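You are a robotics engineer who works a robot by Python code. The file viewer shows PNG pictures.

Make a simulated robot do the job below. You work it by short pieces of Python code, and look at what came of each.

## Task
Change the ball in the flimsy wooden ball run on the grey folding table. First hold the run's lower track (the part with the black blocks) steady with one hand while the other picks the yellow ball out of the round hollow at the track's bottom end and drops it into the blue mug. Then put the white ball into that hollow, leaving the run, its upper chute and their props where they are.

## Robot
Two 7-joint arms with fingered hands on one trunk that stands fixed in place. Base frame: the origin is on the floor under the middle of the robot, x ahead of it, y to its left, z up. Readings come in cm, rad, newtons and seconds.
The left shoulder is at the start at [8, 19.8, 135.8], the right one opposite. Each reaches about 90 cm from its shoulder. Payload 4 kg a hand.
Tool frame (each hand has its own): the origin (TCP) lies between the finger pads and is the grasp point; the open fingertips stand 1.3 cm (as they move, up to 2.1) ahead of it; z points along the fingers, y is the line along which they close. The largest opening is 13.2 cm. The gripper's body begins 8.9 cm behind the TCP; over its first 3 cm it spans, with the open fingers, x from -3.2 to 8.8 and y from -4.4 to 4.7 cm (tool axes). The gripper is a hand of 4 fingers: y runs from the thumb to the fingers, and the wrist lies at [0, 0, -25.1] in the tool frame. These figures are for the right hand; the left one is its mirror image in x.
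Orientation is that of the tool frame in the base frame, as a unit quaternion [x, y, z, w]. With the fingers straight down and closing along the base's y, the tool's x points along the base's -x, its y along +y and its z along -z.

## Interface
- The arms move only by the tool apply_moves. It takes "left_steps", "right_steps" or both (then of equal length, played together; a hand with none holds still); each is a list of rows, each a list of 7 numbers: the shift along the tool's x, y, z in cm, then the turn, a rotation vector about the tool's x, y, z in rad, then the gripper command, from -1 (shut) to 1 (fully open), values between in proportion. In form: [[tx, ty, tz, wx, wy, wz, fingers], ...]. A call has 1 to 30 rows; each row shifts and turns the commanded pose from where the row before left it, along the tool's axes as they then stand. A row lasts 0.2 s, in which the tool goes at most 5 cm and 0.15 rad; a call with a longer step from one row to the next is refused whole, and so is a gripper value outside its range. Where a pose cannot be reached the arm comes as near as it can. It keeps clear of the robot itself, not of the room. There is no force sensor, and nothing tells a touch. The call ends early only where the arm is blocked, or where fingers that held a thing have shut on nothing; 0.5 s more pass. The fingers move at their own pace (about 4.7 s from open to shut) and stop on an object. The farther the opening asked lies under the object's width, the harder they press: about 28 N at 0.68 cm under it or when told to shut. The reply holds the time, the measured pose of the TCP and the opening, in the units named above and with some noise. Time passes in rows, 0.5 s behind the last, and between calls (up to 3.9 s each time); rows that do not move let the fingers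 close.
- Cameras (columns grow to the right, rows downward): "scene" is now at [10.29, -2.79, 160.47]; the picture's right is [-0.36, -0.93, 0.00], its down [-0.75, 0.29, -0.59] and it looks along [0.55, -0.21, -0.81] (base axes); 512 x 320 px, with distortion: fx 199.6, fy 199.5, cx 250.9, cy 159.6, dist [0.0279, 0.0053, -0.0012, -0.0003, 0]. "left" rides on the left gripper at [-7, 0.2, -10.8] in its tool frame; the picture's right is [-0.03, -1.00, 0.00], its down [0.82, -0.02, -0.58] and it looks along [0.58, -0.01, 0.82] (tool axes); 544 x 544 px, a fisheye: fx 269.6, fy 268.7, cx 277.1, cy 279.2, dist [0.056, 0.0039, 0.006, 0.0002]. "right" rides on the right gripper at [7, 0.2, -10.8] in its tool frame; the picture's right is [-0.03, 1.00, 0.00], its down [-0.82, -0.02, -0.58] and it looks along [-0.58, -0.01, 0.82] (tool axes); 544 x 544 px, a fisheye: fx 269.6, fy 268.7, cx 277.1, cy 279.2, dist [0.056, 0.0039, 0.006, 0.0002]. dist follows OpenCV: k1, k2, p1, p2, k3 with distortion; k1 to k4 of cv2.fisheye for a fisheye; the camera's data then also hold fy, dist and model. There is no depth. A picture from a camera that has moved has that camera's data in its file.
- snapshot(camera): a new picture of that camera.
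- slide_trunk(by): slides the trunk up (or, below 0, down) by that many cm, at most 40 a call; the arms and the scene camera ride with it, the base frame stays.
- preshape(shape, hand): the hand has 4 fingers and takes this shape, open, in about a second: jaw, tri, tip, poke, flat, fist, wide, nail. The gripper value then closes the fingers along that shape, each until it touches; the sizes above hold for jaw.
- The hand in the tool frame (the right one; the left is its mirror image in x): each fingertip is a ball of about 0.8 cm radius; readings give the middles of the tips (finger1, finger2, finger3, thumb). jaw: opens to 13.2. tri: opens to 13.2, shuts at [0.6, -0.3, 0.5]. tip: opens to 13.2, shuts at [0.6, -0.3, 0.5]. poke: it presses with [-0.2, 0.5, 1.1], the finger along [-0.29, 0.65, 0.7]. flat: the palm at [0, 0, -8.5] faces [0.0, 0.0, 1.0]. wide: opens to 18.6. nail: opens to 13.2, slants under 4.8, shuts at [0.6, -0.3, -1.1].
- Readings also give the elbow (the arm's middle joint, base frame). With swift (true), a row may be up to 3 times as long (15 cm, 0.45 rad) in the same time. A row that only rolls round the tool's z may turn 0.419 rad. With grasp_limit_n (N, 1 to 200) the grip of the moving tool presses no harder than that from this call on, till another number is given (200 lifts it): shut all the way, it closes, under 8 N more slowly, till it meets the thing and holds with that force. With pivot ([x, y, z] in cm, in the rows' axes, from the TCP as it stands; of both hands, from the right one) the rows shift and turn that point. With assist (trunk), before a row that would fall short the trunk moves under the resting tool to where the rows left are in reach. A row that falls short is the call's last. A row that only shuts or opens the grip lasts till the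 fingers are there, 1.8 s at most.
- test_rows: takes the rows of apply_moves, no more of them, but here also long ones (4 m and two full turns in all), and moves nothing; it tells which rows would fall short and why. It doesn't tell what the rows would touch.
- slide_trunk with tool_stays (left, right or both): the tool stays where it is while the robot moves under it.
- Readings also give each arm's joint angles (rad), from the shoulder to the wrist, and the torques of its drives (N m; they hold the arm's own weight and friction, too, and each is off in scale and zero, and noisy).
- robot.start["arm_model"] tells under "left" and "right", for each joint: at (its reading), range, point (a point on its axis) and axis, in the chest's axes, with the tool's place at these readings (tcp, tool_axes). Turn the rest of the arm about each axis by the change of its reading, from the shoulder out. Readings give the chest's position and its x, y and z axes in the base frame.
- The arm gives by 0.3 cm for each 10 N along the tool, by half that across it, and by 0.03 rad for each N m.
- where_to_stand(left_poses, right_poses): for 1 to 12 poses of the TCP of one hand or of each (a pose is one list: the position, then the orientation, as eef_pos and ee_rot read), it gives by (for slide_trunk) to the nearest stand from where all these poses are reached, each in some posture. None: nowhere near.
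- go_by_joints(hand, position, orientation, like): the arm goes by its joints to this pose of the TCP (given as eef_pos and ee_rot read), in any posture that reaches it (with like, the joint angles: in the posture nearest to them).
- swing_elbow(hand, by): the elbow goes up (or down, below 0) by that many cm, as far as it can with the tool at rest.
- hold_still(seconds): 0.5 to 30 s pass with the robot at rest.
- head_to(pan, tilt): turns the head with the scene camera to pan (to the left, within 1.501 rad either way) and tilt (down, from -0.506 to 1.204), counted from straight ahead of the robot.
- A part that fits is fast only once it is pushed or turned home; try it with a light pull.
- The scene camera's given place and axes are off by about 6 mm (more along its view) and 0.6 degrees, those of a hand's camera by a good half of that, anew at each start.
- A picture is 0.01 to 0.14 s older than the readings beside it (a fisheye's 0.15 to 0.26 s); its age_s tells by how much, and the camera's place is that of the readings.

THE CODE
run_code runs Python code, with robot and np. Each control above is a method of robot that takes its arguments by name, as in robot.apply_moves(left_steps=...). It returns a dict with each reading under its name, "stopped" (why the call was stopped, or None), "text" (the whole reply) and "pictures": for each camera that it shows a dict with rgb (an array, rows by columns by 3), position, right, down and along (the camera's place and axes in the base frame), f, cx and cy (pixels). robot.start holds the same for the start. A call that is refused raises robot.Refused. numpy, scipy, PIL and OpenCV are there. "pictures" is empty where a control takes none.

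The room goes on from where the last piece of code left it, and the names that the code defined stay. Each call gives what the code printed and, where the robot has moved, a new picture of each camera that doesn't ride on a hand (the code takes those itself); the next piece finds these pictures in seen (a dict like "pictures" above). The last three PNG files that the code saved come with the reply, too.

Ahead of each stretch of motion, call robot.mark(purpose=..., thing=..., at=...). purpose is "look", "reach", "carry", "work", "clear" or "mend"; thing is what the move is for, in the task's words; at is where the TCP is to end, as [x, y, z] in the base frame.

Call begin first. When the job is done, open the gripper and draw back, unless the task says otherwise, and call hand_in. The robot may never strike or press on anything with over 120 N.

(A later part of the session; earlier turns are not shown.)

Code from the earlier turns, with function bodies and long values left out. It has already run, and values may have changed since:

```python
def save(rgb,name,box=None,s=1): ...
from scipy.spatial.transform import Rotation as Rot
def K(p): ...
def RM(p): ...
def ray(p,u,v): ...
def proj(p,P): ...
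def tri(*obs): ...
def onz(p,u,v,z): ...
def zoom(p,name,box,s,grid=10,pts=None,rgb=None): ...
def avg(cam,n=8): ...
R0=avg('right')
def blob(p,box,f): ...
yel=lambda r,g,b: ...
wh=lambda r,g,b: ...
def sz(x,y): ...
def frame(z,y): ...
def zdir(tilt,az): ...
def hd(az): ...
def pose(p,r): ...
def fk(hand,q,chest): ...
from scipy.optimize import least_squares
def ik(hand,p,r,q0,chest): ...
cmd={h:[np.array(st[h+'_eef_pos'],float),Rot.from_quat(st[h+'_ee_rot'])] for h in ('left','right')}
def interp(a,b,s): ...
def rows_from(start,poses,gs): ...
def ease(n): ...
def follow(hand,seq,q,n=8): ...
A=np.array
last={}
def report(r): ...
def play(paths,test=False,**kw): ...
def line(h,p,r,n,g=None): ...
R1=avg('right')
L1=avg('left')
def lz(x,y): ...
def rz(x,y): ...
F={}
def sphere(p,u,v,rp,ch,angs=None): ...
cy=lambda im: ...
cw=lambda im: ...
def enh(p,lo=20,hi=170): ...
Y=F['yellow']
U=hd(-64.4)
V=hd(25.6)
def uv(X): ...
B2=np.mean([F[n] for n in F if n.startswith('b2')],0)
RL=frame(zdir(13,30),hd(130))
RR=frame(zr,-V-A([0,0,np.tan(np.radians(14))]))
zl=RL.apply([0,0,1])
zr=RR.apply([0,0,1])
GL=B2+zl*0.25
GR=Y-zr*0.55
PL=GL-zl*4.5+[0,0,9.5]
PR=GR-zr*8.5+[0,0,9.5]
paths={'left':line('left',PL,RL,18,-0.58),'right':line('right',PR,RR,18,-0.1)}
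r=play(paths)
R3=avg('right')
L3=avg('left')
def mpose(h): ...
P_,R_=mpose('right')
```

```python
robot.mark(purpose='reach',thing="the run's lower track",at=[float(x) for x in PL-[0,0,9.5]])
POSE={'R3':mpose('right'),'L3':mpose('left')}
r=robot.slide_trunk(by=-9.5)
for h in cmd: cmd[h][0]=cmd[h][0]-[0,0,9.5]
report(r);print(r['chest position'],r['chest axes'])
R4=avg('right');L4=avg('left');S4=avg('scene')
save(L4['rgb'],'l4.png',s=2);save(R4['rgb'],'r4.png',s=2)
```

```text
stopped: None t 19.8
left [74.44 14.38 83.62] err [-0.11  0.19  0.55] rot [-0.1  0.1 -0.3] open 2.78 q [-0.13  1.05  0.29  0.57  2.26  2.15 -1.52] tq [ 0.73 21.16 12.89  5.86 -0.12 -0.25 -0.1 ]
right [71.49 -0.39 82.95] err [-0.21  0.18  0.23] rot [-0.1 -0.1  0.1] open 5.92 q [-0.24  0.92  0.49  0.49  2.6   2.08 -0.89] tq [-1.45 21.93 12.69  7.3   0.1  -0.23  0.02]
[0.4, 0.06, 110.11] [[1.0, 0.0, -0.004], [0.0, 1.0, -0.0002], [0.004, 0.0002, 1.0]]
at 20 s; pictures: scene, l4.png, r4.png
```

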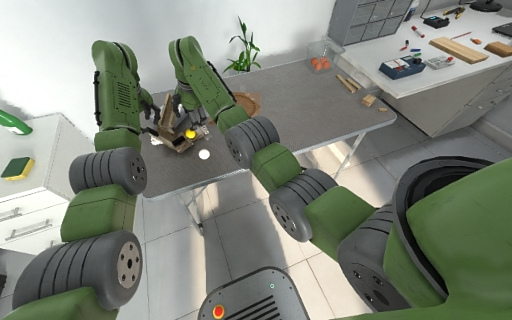

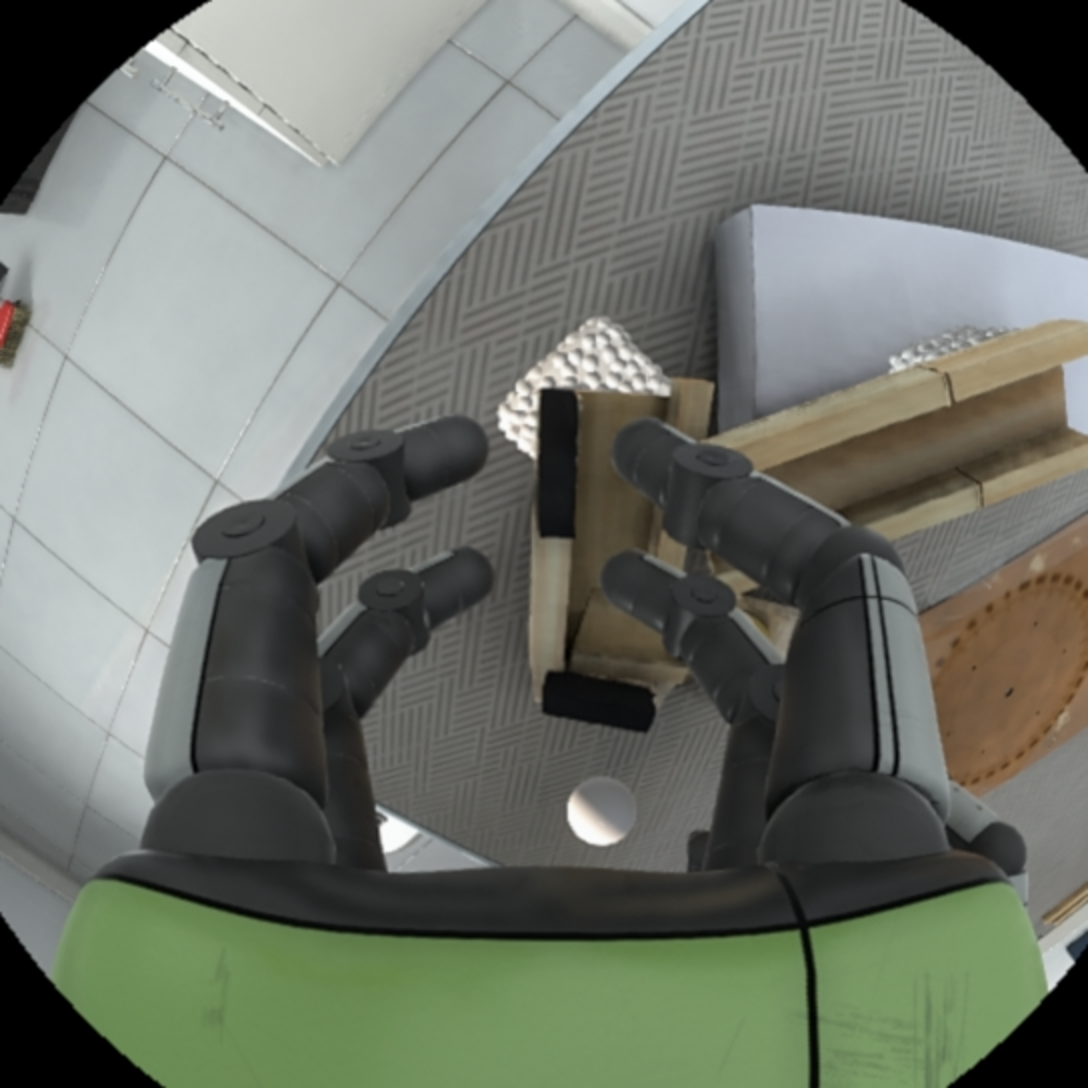

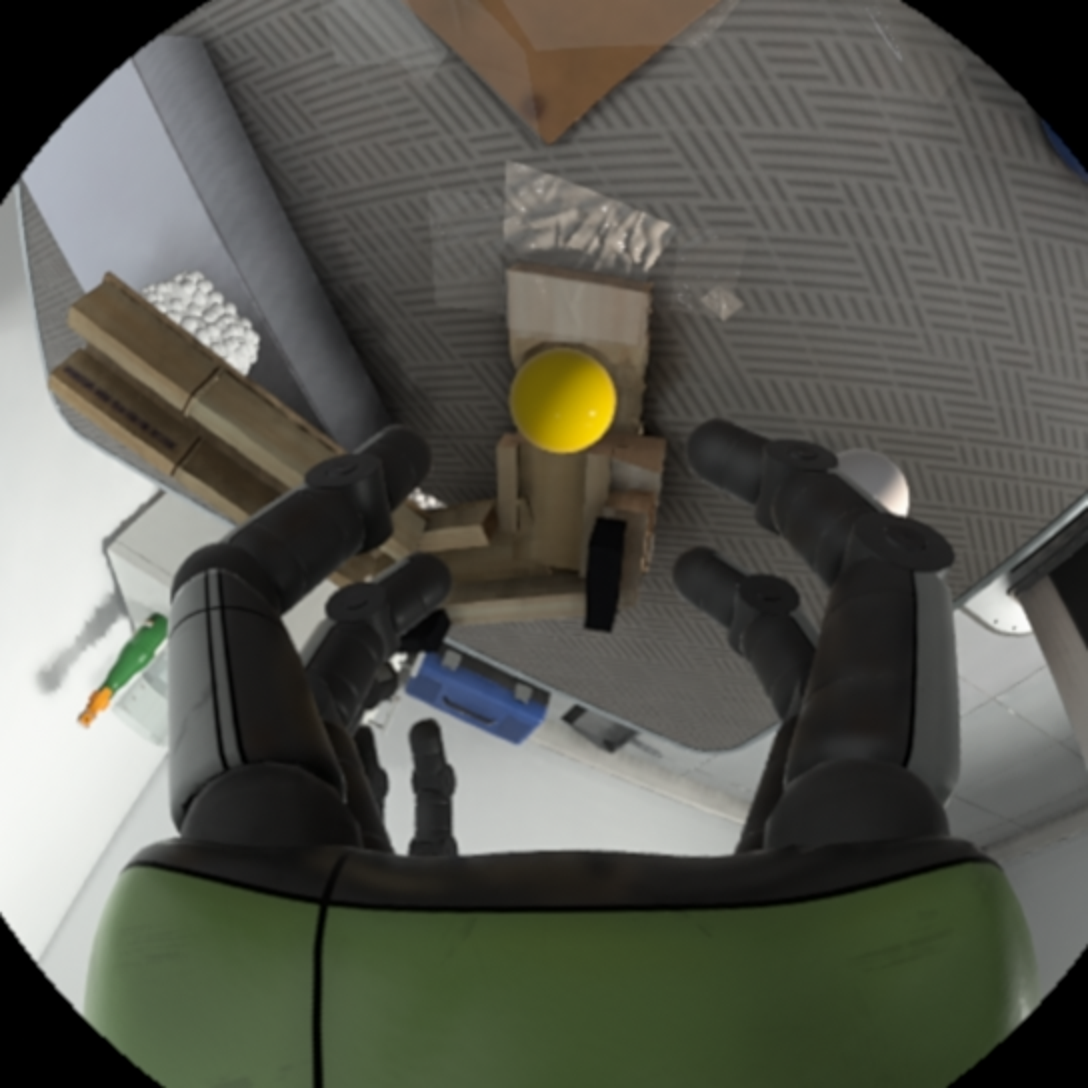

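```python
POSE['R4']=mpose('right');POSE['L4']=mpose('left')
tipsR=A([[1.8,3.77,.55],[-1.8,3.77,.55],[-1.8,-3.77,.55],[1.8,-3.77,.55]]);tipsL=A([[-1.8,2.19,.5],[1.8,2.19,.5],[1.8,-2.19,.5],[-1.8,-2.19,.5]])
zoom(R4,'r4.png',(235,120,355,325),6,rgb=enh(R4,0,150))
zoom(L4,'l4.png',(200,175,350,375),6,rgb=enh(L4,0,190),pts=np.vstack([POSE['L4'][0]+POSE['L4'][1].apply(tipsL),[F[n] for n in F if n[0]=='b']]))
zoom(R4,'r4b.png',(170,190,400,330),5,rgb=enh(R4,0,120),pts=POSE['R4'][0]+POSE['R4'][1].apply(tipsR))
for n,p in [('R3',R3),('R4',R4),('L3',L3),('L4',L4)]:
    P_,R_=POSE[n];print(n,R_.inv().apply(p['position']-P_),np.round(R_.inv().apply(RM(p).T),4).tolist())
```

```text
R3 [  6.94   0.   -10.91] [[-0.0263, 0.9997, -0.0005], [-0.8159, -0.0219, -0.5778], [-0.5776, -0.0148, 0.8162]]
R4 [  7.04   0.17 -10.9 ] [[-0.0268, 0.9996, -0.0008], [-0.8164, -0.0223, -0.577], [-0.5768, -0.0149, 0.8168]]
L3 [ -7.01   0.17 -10.96] [[-0.0254, -0.9997, 0.0016], [0.8167, -0.0217, -0.5767], [0.5765, -0.0133, 0.817]]
L4 [ -6.89   0.19 -10.69] [[-0.0273, -0.9996, 0.0006], [0.8172, -0.0225, -0.576], [0.5756, -0.0152, 0.8175]]
at 20 s; pictures: r4.png, l4.png, r4b.png
```

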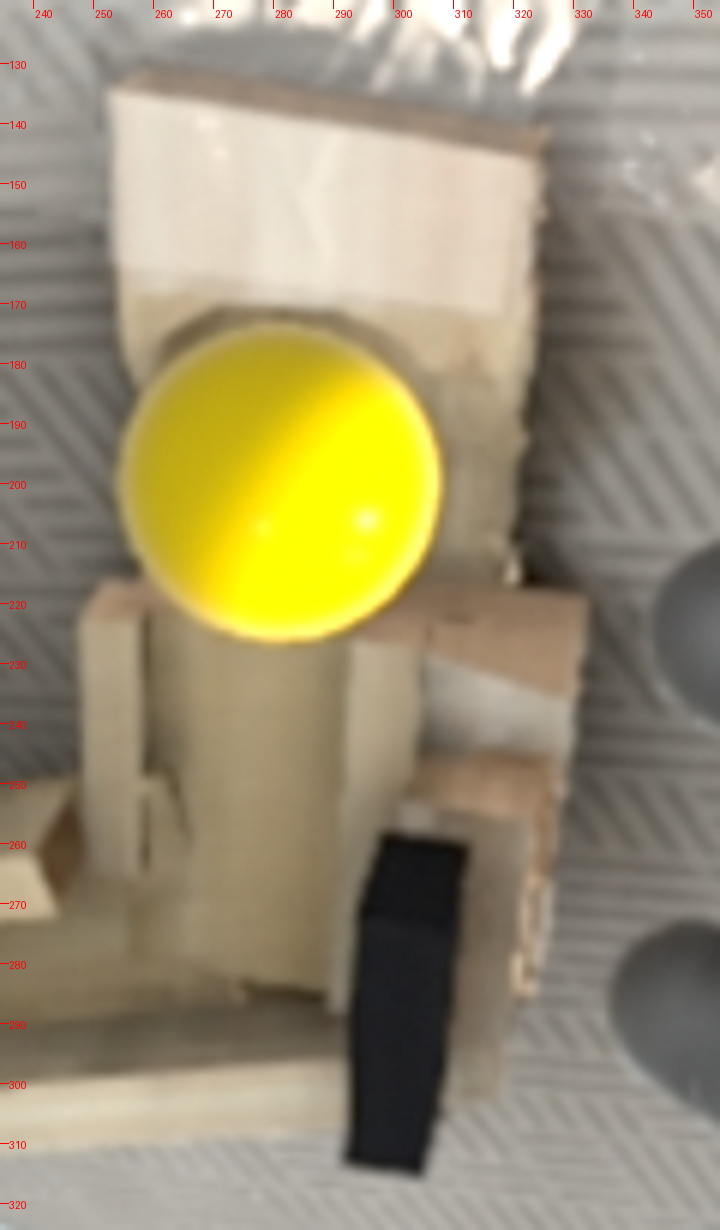

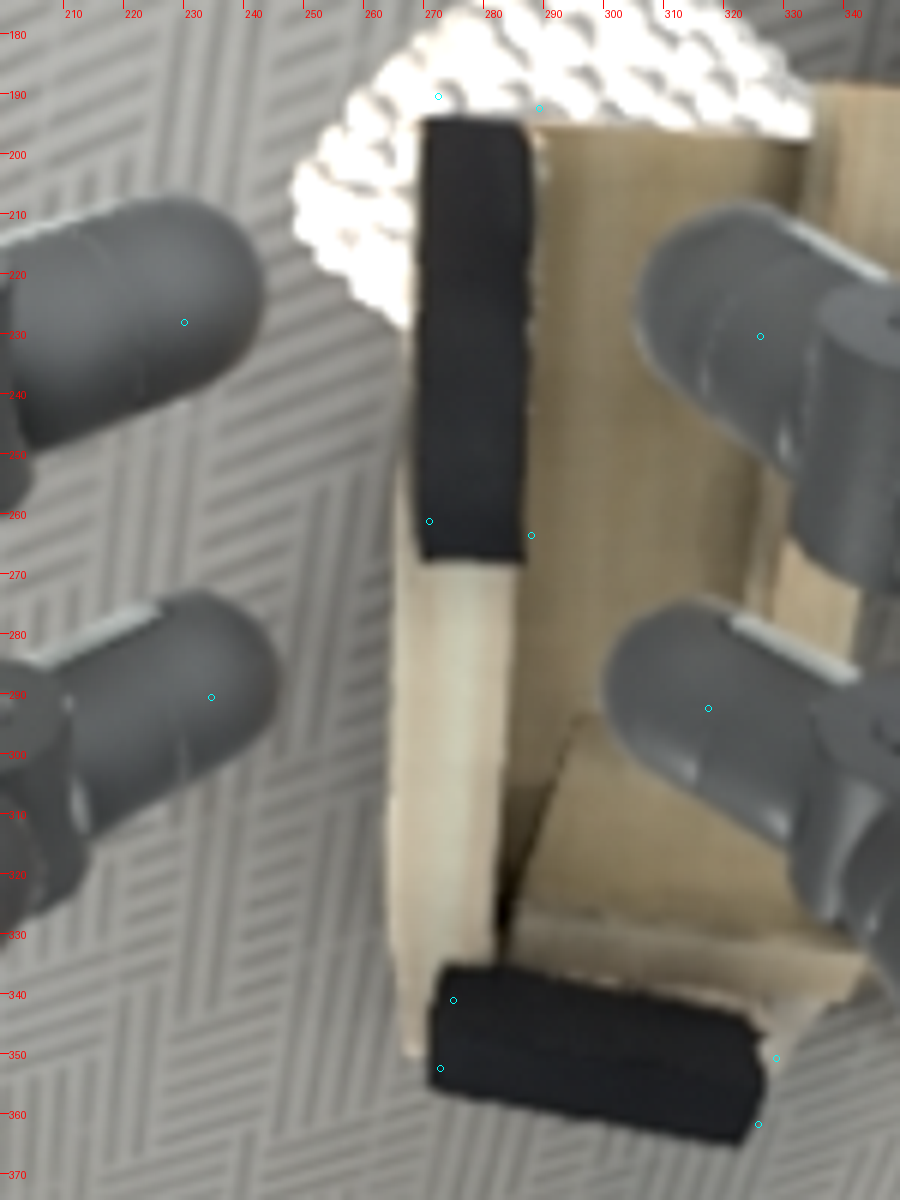

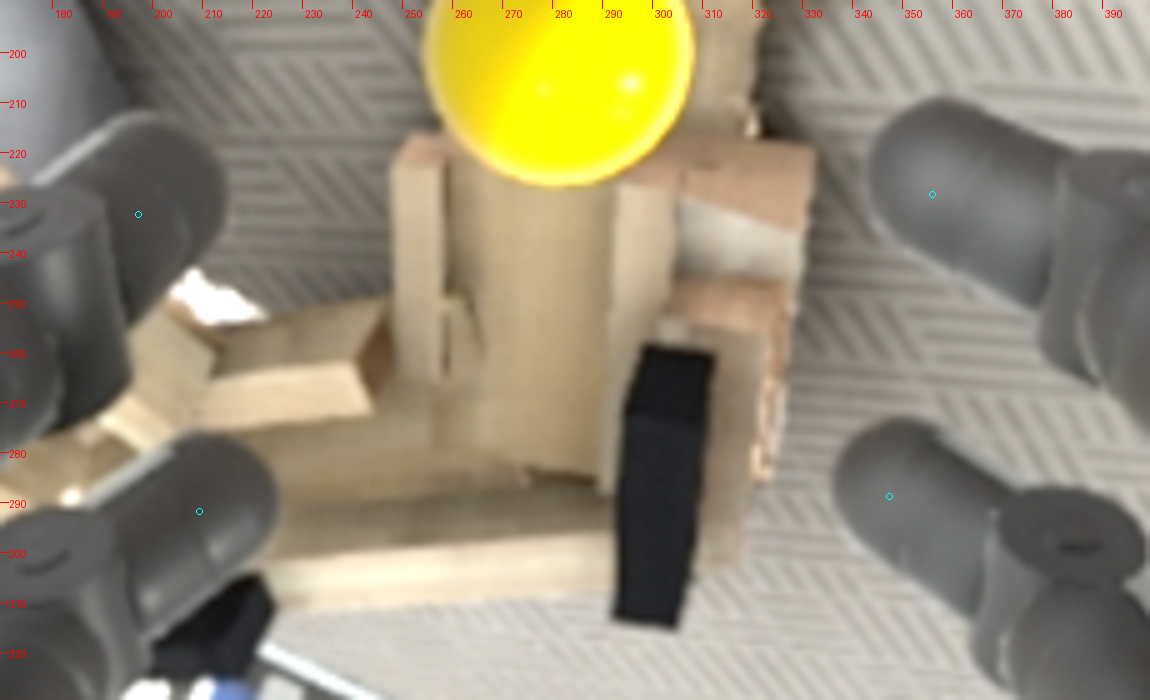

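```python
def Z(x0,y0,s): return lambda x,y:(x0+x/s-.5,y0+y/s-.5)
l1=Z(250,100,6);r1=Z(220,150,6);r1b=Z(245,160,11);l1b=Z(315,195,12);r3=Z(255,105,9);l3=Z(245,160,7);r4=Z(235,120,6);l4=Z(200,175,6);f2=Z(0,0,2)
VW={'R0':R0,'R1':R1,'R3':R3,'R4':R4,'L1':L1,'L3':L3,'L4':L4}
OB={'b2 top far in':{'L1':l1(290,156),'R1':r1(882,820),'L3':l3(240,196),'L4':l4(532,117)},
'b2 top far out':{'L1':l1(222,158),'R1':r1(920,816),'L3':l3(160,195),'L4':l4(422,115)},
'b2 top near in':{'L1':l1(332,464),'L3':l3(238,527),'L4':l4(526,563)},
'b2 top near out':{'R1':r1(938,685),'L3':l3(157,526),'L4':l4(420,560)},
'b1 top ballend in':{'L1':l1(575,900),'R1':r1(708,402),'R4':r4(360,912)},
'b1 top ballend out':{'L1':l1(570,965),'R4':r4(459,922),'L4':l4(742,1147),'L3':l3(441,1068)},
'b1 top corner in':{'R1':r1(948,416),'R4':r4(344,1163)},
'b1 top corner out':{'R1':r1(963,378),'R4':r4(424,1177),'L4':l4(428,1090),'L3':l3(166,1006)},
'b1 bot ballend out':{'R1':r1(708,293),'R4':r4(470,843),'R3':r3(628,916)},
'inrail near top out':{'L1':l1(552,632),'R1':r1(678,522),'L3':l3(503,716),'R4':r4(33,853)},
'inrail near top in':{'L1':l1(495,640),'R1':r1(728,524),'L3':l3(430,718),'R4':r4(58,917),'R3':r3(160,1020)},
'lowrail end out':{'L1':l1(628,655),'R1':r1(545,450),'R4':r4(82,618)},
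'lowrail end in':{'L1':l1(625,697),'R1':r1(546,422),'R4':r4(143,616)},
'nearrail end in':{'R1':r1b(775,470),'R4':r4(350,643),'R3':r3(493,698),'L1':l1b(425,530)},
'nearrail end out':{'R1':r1b(785,400),'R4':r4(420,645),'R3':r3(572,703),'L1':l1b(418,615)},
'wedge top':{'R1':r1b(868,228),'R4':r4(575,698),'R3':r3(745,760)},
'wedge bot':{'R1':r1b(800,135),'R4':r4(588,597),'R3':r3(755,668)},
'plate far':{'L1':l1(868,695),'R1':r1b(117,606),'R3':r3(245,97),'R4':r4(108,92)},
'plate near':{'L1':l1(822,922),'R1':r1b(188,250),'R3':r3(695,172),'R4':r4(535,157)},
'tape near':{'R1':r1b(385,250),'R4':r4(520,318),'R3':r3(675,338)},
'board corner':{'R1':f2(443,397),'R3':f2(597,145),'R4':f2(550,145)},
'tape corner':{'R1':f2(454,416),'R3':f2(565,158),'R4':f2(507,163)},
'board centre':{'L1':f2(953,484),'R1':f2(207,395),'R0':f2(527,739),'L3':f2(935,630),'L4':f2(1009,692)},
'chute low r':{'L1':l1(655,550),'R1':r1(660,685)},'chute low l':{'L1':l1(505,268),'R1':r1(752,780),'L3':l3(460,340)},
}
SP={'yellow':[('L1',364,231,15.5,cy),('R1',297,205,16.5,cy),('R0',364,342.7,9,cy),('R3',301.5,162.5,19,cy),('R4',281,200,26.5,cy)],'white':[('L1',330,320,15,cw),('R1',341.5,109,21,cw),('R0',361.3,300,10,cw),('R3',411,199.5,18,cw),('L3',292,356,14,cw),('L4',300.5,405,17,cw)]}
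RAD={}
for n,obs in SP.items():
    ss={o[0]:sphere(VW[o[0]],*o[1:])[0] for o in obs};OB[n]={k:s[:2] for k,s in ss.items()};RAD[n]={k:s[2] for k,s in ss.items()}
TC={'R':dict(R4,position=A([7,.17,-10.83]),right=A([-.0265,.9996,-.0006]),down=A([-.8161,-.0221,-.5774]),along=A([-.5772,-.0148,.8165])),'L':dict(L4,position=A([-7,.17,-10.83]),right=A([-.0263,-.9996,.001]),down=A([.8165,-.022,-.577]),along=A([.5768,-.0145,.8168]))}
TO={'L':(tipsL,A([(227.5,223),(232.7,286.7),(313.8,287.8),(321.3,224.2)])),'R':(tipsR,A([(358.7,224.5),(349.9,286.7),(211.5,289.7),(199.3,227.5)]))}
def corr(p,m,dp=np.zeros(6)):
    M=RM(p);M2=M@Rot.from_rotvec(m[3:]+dp[3:]).as_matrix()
    return dict(p,position=p['position']+M@m[:3]+dp[:3],right=M2[:,0],down=M2[:,1],along=M2[:,2])
names=list(OB);vn=list(VW)
X0=A([tri(*[(VW[k],*o) for k,o in OB[n].items()])[0] for n in names])
def unpack(x): return {'L':x[:6],'R':x[6:12]},x[12:12+6*len(vn)].reshape(-1,6),x[12+6*len(vn):].reshape(-1,3)
def res(x):
    m,dp,X=unpack(x);C={k:corr(VW[k],m[k[0]],dp[i]) for i,k in enumerate(vn)};o=[]
    for n,P in zip(names,X):
        for k,q in OB[n].items(): o+=list((proj(C[k],P)[0]-q)/(0.35 if n in SP else 0.8))
    for h in 'LR':
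        o+=list(m[h][:3]/.25)+list(m[h][3:]/.006)+list(((proj(corr(TC[h],m[h]),TO[h][0])-TO[h][1])/[1.2,2.5]).ravel())
    return np.r_[o,(dp[:,:3]/.08).ravel(),(dp[:,3:]/.0015).ravel()]
s=least_squares(res,np.r_[np.zeros(12+6*len(vn)),X0.ravel()],loss='soft_l1',x_scale='jac')
MC,dp,X=unpack(s.x);print(MC['L'][:3],np.degrees(MC['L'][3:]),MC['R'][:3],np.degrees(MC['R'][3:]),np.sqrt(np.mean(s.fun**2)));print(dp[:,:3])
C={k:corr(VW[k],MC[k[0]],dp[i]) for i,k in enumerate(vn)}
G=dict(zip(names,X));Y=G['yellow']
for n in names: print(n,G[n],uv(G[n]),round(max(np.linalg.norm(proj(C[k],G[n])[0]-q) for k,q in OB[n].items()),1))
for n in RAD: print(n,[round(float(np.linalg.norm(G[n]-C[k]['position'])*np.sin(a)),2) for k,a in RAD[n].items()])
```

```text
[0.17 0.27 0.11] [ 0.1  -0.04  0.13] [-0.13  0.19 -0.06] [0.08 0.03 0.04] 0.416813077974182
[[ 0.02 -0.02 -0.  ]
 [-0.08  0.02  0.04]
 [-0.02 -0.02 -0.01]
 [ 0.12  0.04  0.02]
 [-0.05 -0.03  0.06]
 [ 0.01  0.03 -0.06]
 [ 0.04 -0.01 -0.04]]
b2 top far in [77.29 15.48 79.55] [-11.06  10.01  79.55] 0.5
b2 top far out [76.63 16.3  79.6 ] [-12.09   9.78  79.6 ] 0.5
b2 top near in [73.69 12.39 79.11] [-9.83  5.43 79.11] 0.6
b2 top near out [72.97 13.25 79.05] [-10.92   5.16  79.05] 0.5
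b1 top ballend in [69.76  4.1  77.73] [-4.06 -1.69 77.73] 0.6
b1 top ballend out [68.65  3.52 77.71] [-4.01 -2.94 77.71] 0.5
b1 top corner in [67.77  8.52 77.68] [-8.9  -1.58 77.68] 0.1
b1 top corner out [66.76  7.88 77.84] [-8.76 -2.77 77.84] 0.5
b1 bot ballend out [68.71  3.59 76.08] [-4.05 -2.86 76.08] 0.2
inrail near top out [73.75  6.7  76.67] [-4.68  3.02 76.67] 1.1
inrail near top in [73.04  7.58 76.73] [-5.78  2.77 76.73] 0.5
lowrail end out [74.6   4.15 74.82] [-2.01  2.69 74.82] 0.3
lowrail end in [73.88  3.7  74.77] [-1.92  1.85 74.77] 0.5
nearrail end in [71.29  2.57 74.73] [-2.01 -0.97 74.73] 0.3
nearrail end out [70.48  2.12 74.69] [-1.96 -1.9  74.69] 0.3
wedge top [68.34  1.74 74.54] [-2.54 -4.   74.54] 0.8
wedge bot [68.59  1.26 72.8 ] [-2.01 -3.98 72.8 ] 0.2
plate far [77.16 -2.26 73.64] [ 4.88  2.23 73.64] 0.9
plate near [72.27 -3.98 73.88] [ 4.31 -2.92 73.88] 0.9
tape near [71.47 -2.09 73.65] [ 2.26 -2.83 73.65] 0.7
board corner [77.75 -6.86 72.27] [ 9.28  0.78 72.27] 0.3
tape corner [78.95 -5.61 72.26] [ 8.67  2.4  72.26] 0.4
board centre [ 83.74 -21.78  72.39] [25.32 -0.27 72.39] 0.9
chute low r [75.4  7.1 79.5] [-4.33  4.68 79.5 ] 0.5
chute low l [77.76 11.75 79.23] [-7.5   8.83 79.23] 1.4
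yellow [73.04  1.17 74.35] [ 0.    0.   74.35] 0.5
white [60.87 -1.6  74.06] [ -2.76 -12.17  74.06] 0.4
yellow [1.92, 1.92, 1.86, 1.94, 1.97]
white [2.04, 2.02, 1.9, 2.05, 2.06, 2.03]
at 20 s; pictures: none, as the robot has not moved
```

```python
def sync(h,p,d=np.zeros(3)):
    k=h[0].upper();Rr=Rot.from_matrix(RM(p)@np.linalg.inv(RM(TC[k])));return [p['position']+d-Rr.apply(TC[k]['position']),Rr]
for h,k in (('left','L4'),('right','R4')):
    n=sync(h,VW[k],dp[vn.index(k)][:3]);print(h,n[0],POSE[k][0],np.degrees((n[1]*cmd[h][1].inv()).as_rotvec()));cmd[h]=n
B2=np.mean([G[n] for n in G if n.startswith('b2')],0)
RL=frame(zdir(12.5,32),hd(130.2));zl=RL.apply([0,0,1]);GL=B2+zl*0.25
paths={'left':line('left',GL,RL,9,-0.70)}
t=play(paths,test=True)
if t['text'].startswith('every'):
    robot.mark(purpose='reach',thing="the run's lower track",at=[float(x) for x in GL])
    r=play(paths);print(r['left_fingertips'])
    L5=avg('left',4);R5=avg('right',4)
    zoom(L5,'l5.png',(150,130,420,400),4,rgb=enh(L5,0,200));save(enh(R5,0,200),'r5.png',s=2)
```

```text
left [74.43 14.33 83.41] [74.44 14.38 83.62] [-0.1   0.06 -0.28]
right [71.62 -0.4  83.03] [71.49 -0.39 82.95] [-0.11 -0.09  0.03]
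every row is in reach
left fingertips at the last pose, as now bent (base frame): [[75.3, 17.2, 79.1], [72.6, 14.9, 78.3], [75.4, 11.5, 78.4], [78.1, 13.8, 79.2]]
stopped: None t 21.9
left [75.27 14.22 79.18] err [ 0.08 -0.16  0.09] rot [0.1 0.3 0. ] open 1.99 q [-0.13  1.13  0.13  0.52  2.36  1.96 -1.4 ] tq [ 0.84 20.48 13.08  6.45 -0.05 -0.26 -0.1 ]
right [71.51 -0.4  82.91] err [-0.11  0.   -0.12] rot [0. 0. 0.] open 5.92 q [-0.24  0.92  0.49  0.49  2.6   2.08 -0.89] tq [-0.85 21.28 12.44  6.95  0.14 -0.25  0.02]
[[-1.73, 1.79, 0.58], [1.79, 1.78, 0.5], [1.81, -1.81, 0.48], [-1.75, -1.78, 0.52]]
at 22 s; pictures: scene, l5.png, r5.png
```

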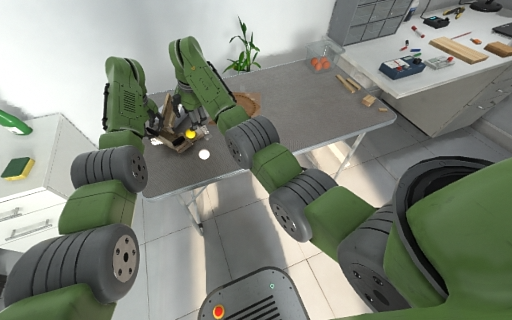

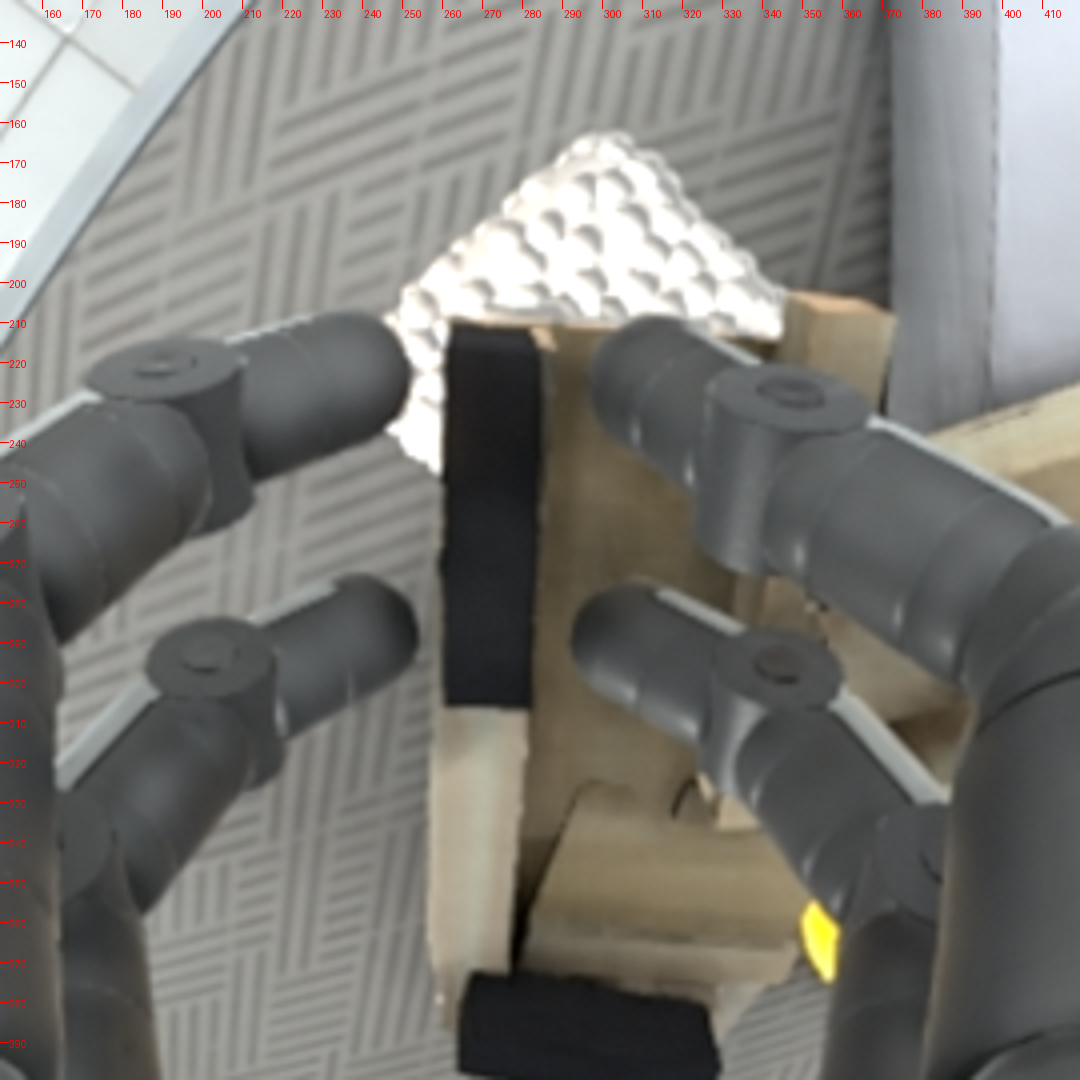

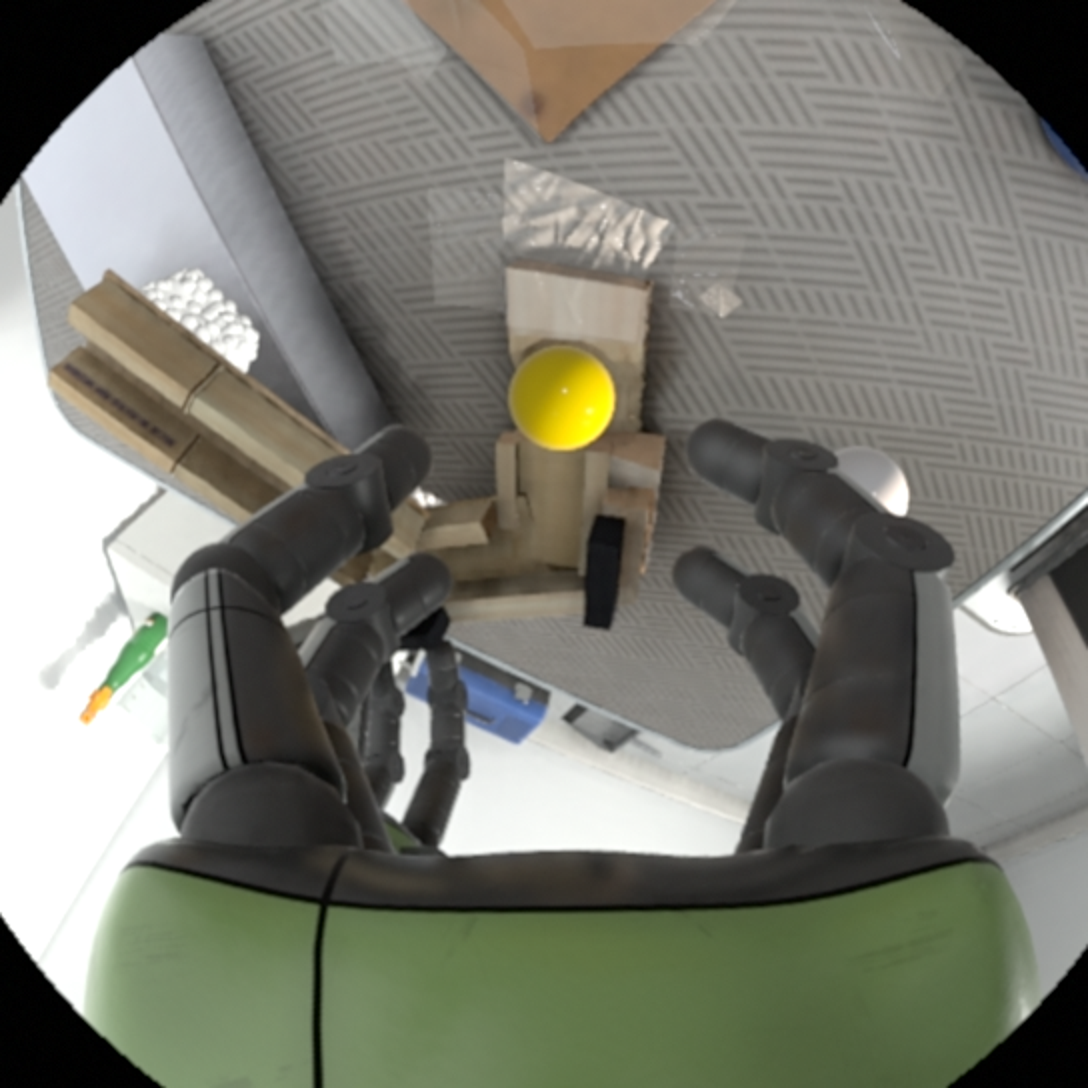

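```python
GL2=cmd['left'][0]+RL.apply([0,.08,.1])
robot.mark(purpose='work',thing="hold the run's lower track steady",at=[float(x) for x in GL2])
r=play({'left':([[GL2,RL]]*4,[-1.]*4)},grasp_limit_n=10);print(r['left_fingertips'])
L6=avg('left',4);R6=avg('right',6)
zoom(L6,'l6.png',(150,130,420,400),4,rgb=enh(L6,0,200));zoom(R6,'r6.png',(150,110,400,360),4,rgb=enh(R6,0,170))
```

```text
stopped: None t 23.2
left [75.29 14.42 79.15] err [ 0.13 -0.04  0.16] rot [ 0.1  0.2 -0.1] open 0.79 q [-0.13  1.12  0.13  0.52  2.36  1.96 -1.4 ] tq [ 1.   21.31 12.8   6.26 -0.2  -0.32 -0.04]
right [71.51 -0.4  82.91] err [-0.11  0.   -0.12] rot [0. 0. 0.] open 5.92 q [-0.24  0.92  0.49  0.49  2.6   2.08 -0.89] tq [-1.32 20.81 12.65  7.08  0.16 -0.22  0.05]
[[-1.73, 1.16, 0.45], [1.79, 1.07, 0.51], [1.78, -1.09, 0.43], [-1.78, -1.1, 0.49]]
at 23 s; pictures: scene, l6.png, r6.png
```

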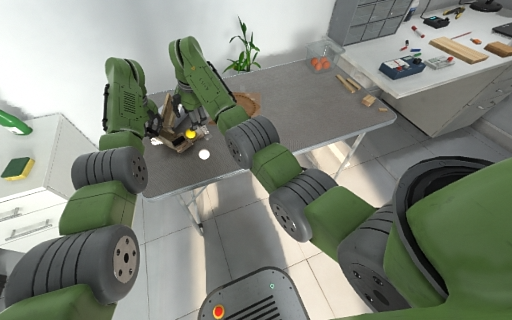

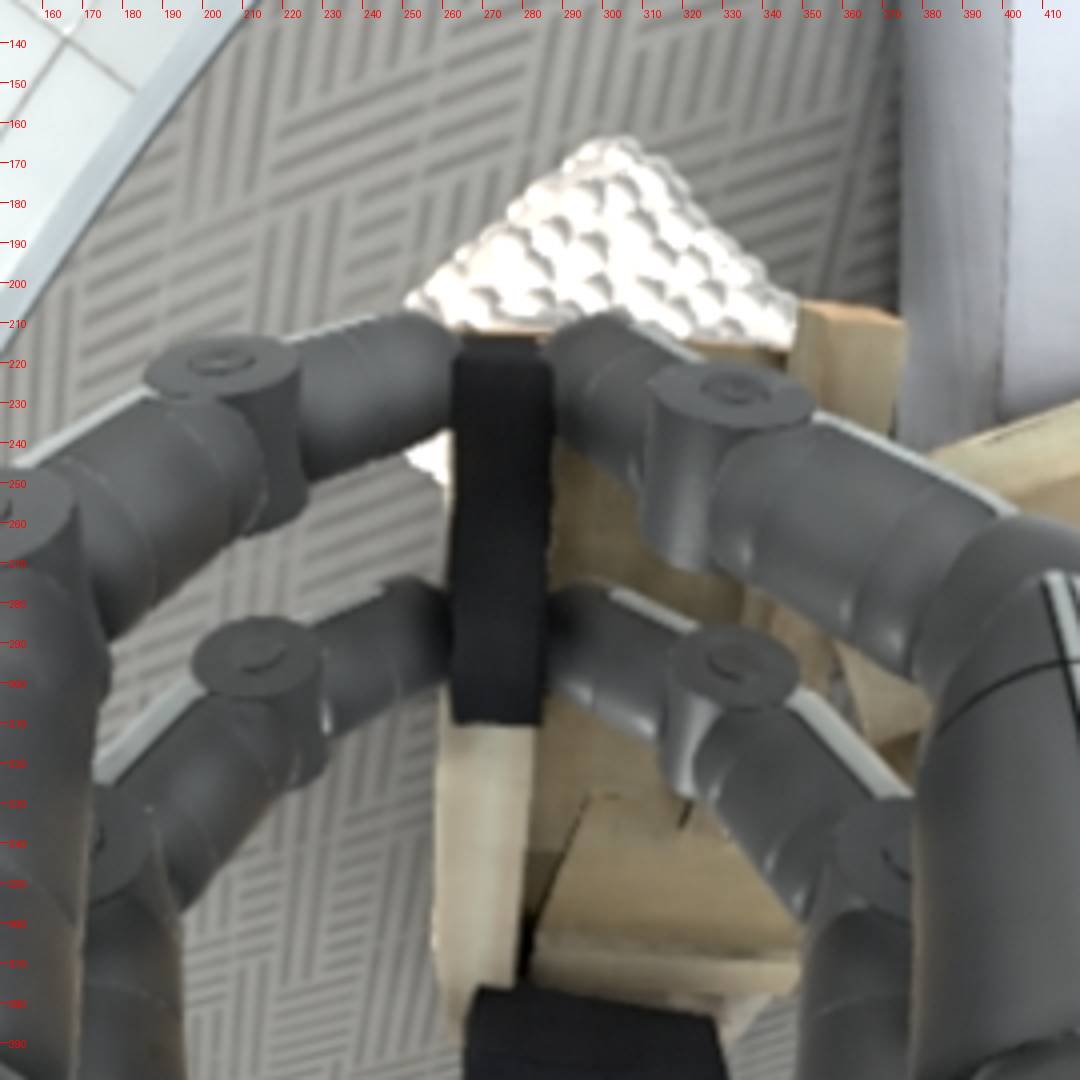

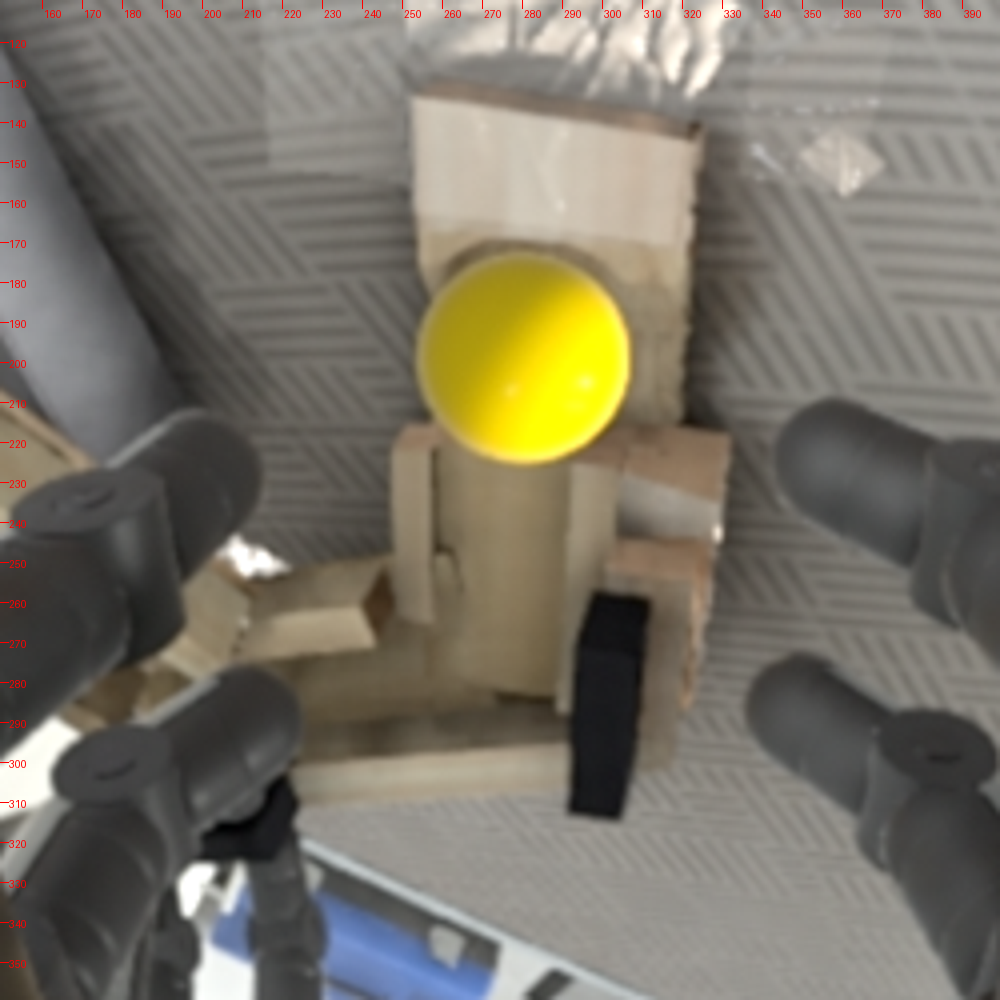

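```python
from scipy.spatial import cKDTree
def hmap(u,v):
    z=72.15
    if -2<u<4.7 and -2.95<v<2.4:
        z=72.8 if (u<0.2 or np.hypot(u,v)<2.15) else min(73.72,72.8+(u-.2)*1.0)
    if -9<u<=-1.95 and -4<v<2.7:
        sl=.125*(-u-2)
        z=(74.8 if v>1.85 else 74.3+.4*((v-.44)/1.41)**2 if v>-.97 else 74.72 if v>-1.9 else 74.6)+sl
        if u<-3.5 and -3.8<v<-1.7: z=76.05
        if u<-4 and -2.95<v<-1.62: z=77.75
    if -7<u<-4.65 and 2.75<v<6: z=76.7
    return z
pc=[]
for u in np.arange(-8,6,.1):
    for v in np.arange(-6,6,.1):
        z=hmap(u,v);lo=min(hmap(u+a,v+b) for a,b in((.1,0),(-.1,0),(0,.1),(0,-.1)))
        for zz in np.arange(z,min(lo,z)-.01,-.15): pc.append((u,v,zz))
for s_ in np.linspace(0,1,100):
    for dz in np.arange(0,2.6,.2): pc+= [(-4.33+11*s_,4.68+10.7*s_,79.5+2*s_-dz),(-4.33-3.2*s_,4.68+4.15*s_,79.5-dz)]
pc=A(pc);PC=A([Y[0],Y[1],0])+pc[:,:1]*U+pc[:,1:2]*V+pc[:,2:]*A([0,0,1.]);KD=cKDTree(PC)
def fing(y):
    out=[]
    for sx,sy in((1,1),(-1,1),(-1,-1),(1,-1)):
        J=A([[1.8*sx,y*sy,.55],[1.8*sx,(y+1.25)*sy,-1.15],[1.8*sx,4.7*sy,-4.2],[1.8*sx,3.6*sy,-8.5]]);rr=[.8,.92,1.05,1.2]
        out.append(A([np.r_[J[i]+(J[i+1]-J[i])*t,rr[i]+(rr[i+1]-rr[i])*t] for i in range(3) for t in np.linspace(0,1,8)]))
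    return out
def clear(P,Rr,y): return A([(KD.query(P+Rr.apply(f[:,:3]))[0]-f[:,3]).min() for f in fing(y)])
def rr(tv,tu,roll):
    z=A([0,0,-1.])+np.tan(np.radians(tv))*V-np.tan(np.radians(tu))*U
    return frame(z,-V-A([0,0,np.tan(np.radians(tv))]))*Rot.from_rotvec([0,0,-np.radians(roll)])
for tv,tu in ((14,7),(14,5),(13,6)):
  for roll in (40,45,50):
    for off in (.55,.7):
        Rr=rr(tv,tu,roll);P=Y-Rr.apply([0,0,.55+off]);print(tv,tu,roll,off,clear(P,Rr,2.65),clear(P,Rr,2.0))
  print(ik('right',P,Rr,A(last['right_joint angles']),A([.4,0,110.1])),Rr.apply([1,0,0]))
```

```text
14 7 40 0.55 [-0.2   0.03  0.2   1.17] [-0.03  0.38  0.07  1.25]
14 7 40 0.7 [-0.06  0.13  0.35  1.25] [0.11 0.47 0.21 1.37]
14 7 45 0.55 [-0.14 -0.18  0.15  0.94] [ 0.02  0.2  -0.03  1.26]
14 7 45 0.7 [ 0.   -0.08  0.29  1.03] [0.16 0.29 0.1  1.34]
14 7 50 0.55 [-0.08 -0.38  0.05  0.72] [ 0.08  0.02 -0.16  1.06]
14 7 50 0.7 [ 0.06 -0.25  0.18  0.82] [ 0.22  0.11 -0.04  1.14]
(array([-0.25,  1.04,  0.25,  0.38,  2.77,  1.75, -1.63]), np.float64(0.00021202728185511053)) [ 0.96 -0.25  0.11]
14 5 40 0.55 [-0.1   0.05  0.1   1.15] [ 0.05  0.39 -0.01  1.26]
14 5 40 0.7 [0.05 0.15 0.25 1.23] [0.2  0.49 0.13 1.39]
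14 5 45 0.55 [-0.04 -0.15  0.04  0.91] [ 0.11  0.21 -0.11  1.25]
14 5 45 0.7 [ 0.1  -0.05  0.19  1.  ] [0.26 0.31 0.02 1.31]
14 5 50 0.55 [ 0.02 -0.34 -0.05  0.69] [ 0.17  0.04 -0.23  1.04]
14 5 50 0.7 [ 0.17 -0.21  0.08  0.79] [ 0.31  0.13 -0.11  1.11]
(array([-0.26,  1.01,  0.28,  0.39,  2.73,  1.75, -1.61]), np.float64(0.00017453874423816962)) [ 0.96 -0.25  0.13]
13 6 40 0.55 [-0.14  0.08  0.14  1.14] [0.02 0.42 0.03 1.22]
13 6 40 0.7 [0.01 0.18 0.29 1.22] [0.16 0.51 0.17 1.34]
13 6 45 0.55 [-0.08 -0.13  0.09  0.9 ] [ 0.07  0.24 -0.07  1.24]
13 6 45 0.7 [ 0.06 -0.03  0.23  0.99] [0.21 0.33 0.06 1.31]
13 6 50 0.55 [-0.02 -0.31 -0.    0.68] [ 0.12  0.06 -0.19  1.03]
13 6 50 0.7 [ 0.12 -0.18  0.14  0.78] [ 0.27  0.16 -0.06  1.11]
(array([-0.26,  1.08,  0.21,  0.36,  2.75,  1.74, -1.61]), np.float64(0.0002709603225570562)) [ 0.96 -0.25  0.11]
at 23 s; pictures: none, as the robot has not moved
```

```python
RR=rr(14,5,39);zr=RR.apply([0,0,1]);GR=Y-zr*1.25
paths={'right':line('right',GR-zr*2.0,RR,11,-0.44)}
t=play(paths,test=True)
if t['text'].startswith('every'):
    robot.mark(purpose='reach',thing="yellow ball",at=[float(x) for x in GR])
    r=play(paths);print(r['right_fingertips'],r['chest position'])
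    R7=avg('right',8);L7=avg('left',3)
    save(enh(R7,0,200),'r7.png',s=2);save(enh(L7,0,220),'l7.png',s=2)
```

```text
every row is in reach
right fingertips at the last pose, as now bent (base frame): [[72.5, -3.4, 76.1], [69.3, -1.9, 75.8], [72.3, 4.8, 77.6], [75.6, 3.3, 77.9]]
stopped: None t 26.2
left [75.3  14.42 79.15] err [ 0.14 -0.04  0.16] rot [ 0.1  0.2 -0.1] open 0.79 q [-0.13  1.12  0.13  0.52  2.36  1.96 -1.4 ] tq [ 1.31 20.87 13.1   6.4  -0.34 -0.34 -0.06]
right [72.32  0.57 77.41] err [-0.13 -0.02 -0.08] rot [-0.2  0.1  0. ] open 3.47 q [-0.26  0.95  0.38  0.42  2.68  1.85 -1.46] tq [-1.28 21.39 12.8   7.71  0.11 -0.26  0.04]
[[1.77, 2.6, 0.63], [-1.74, 2.56, 0.59], [-1.76, -2.63, 0.57], [1.86, -2.65, 0.49]] [0.43, 0.06, 110.14]
at 26 s; pictures: scene, r7.png, l7.png
```

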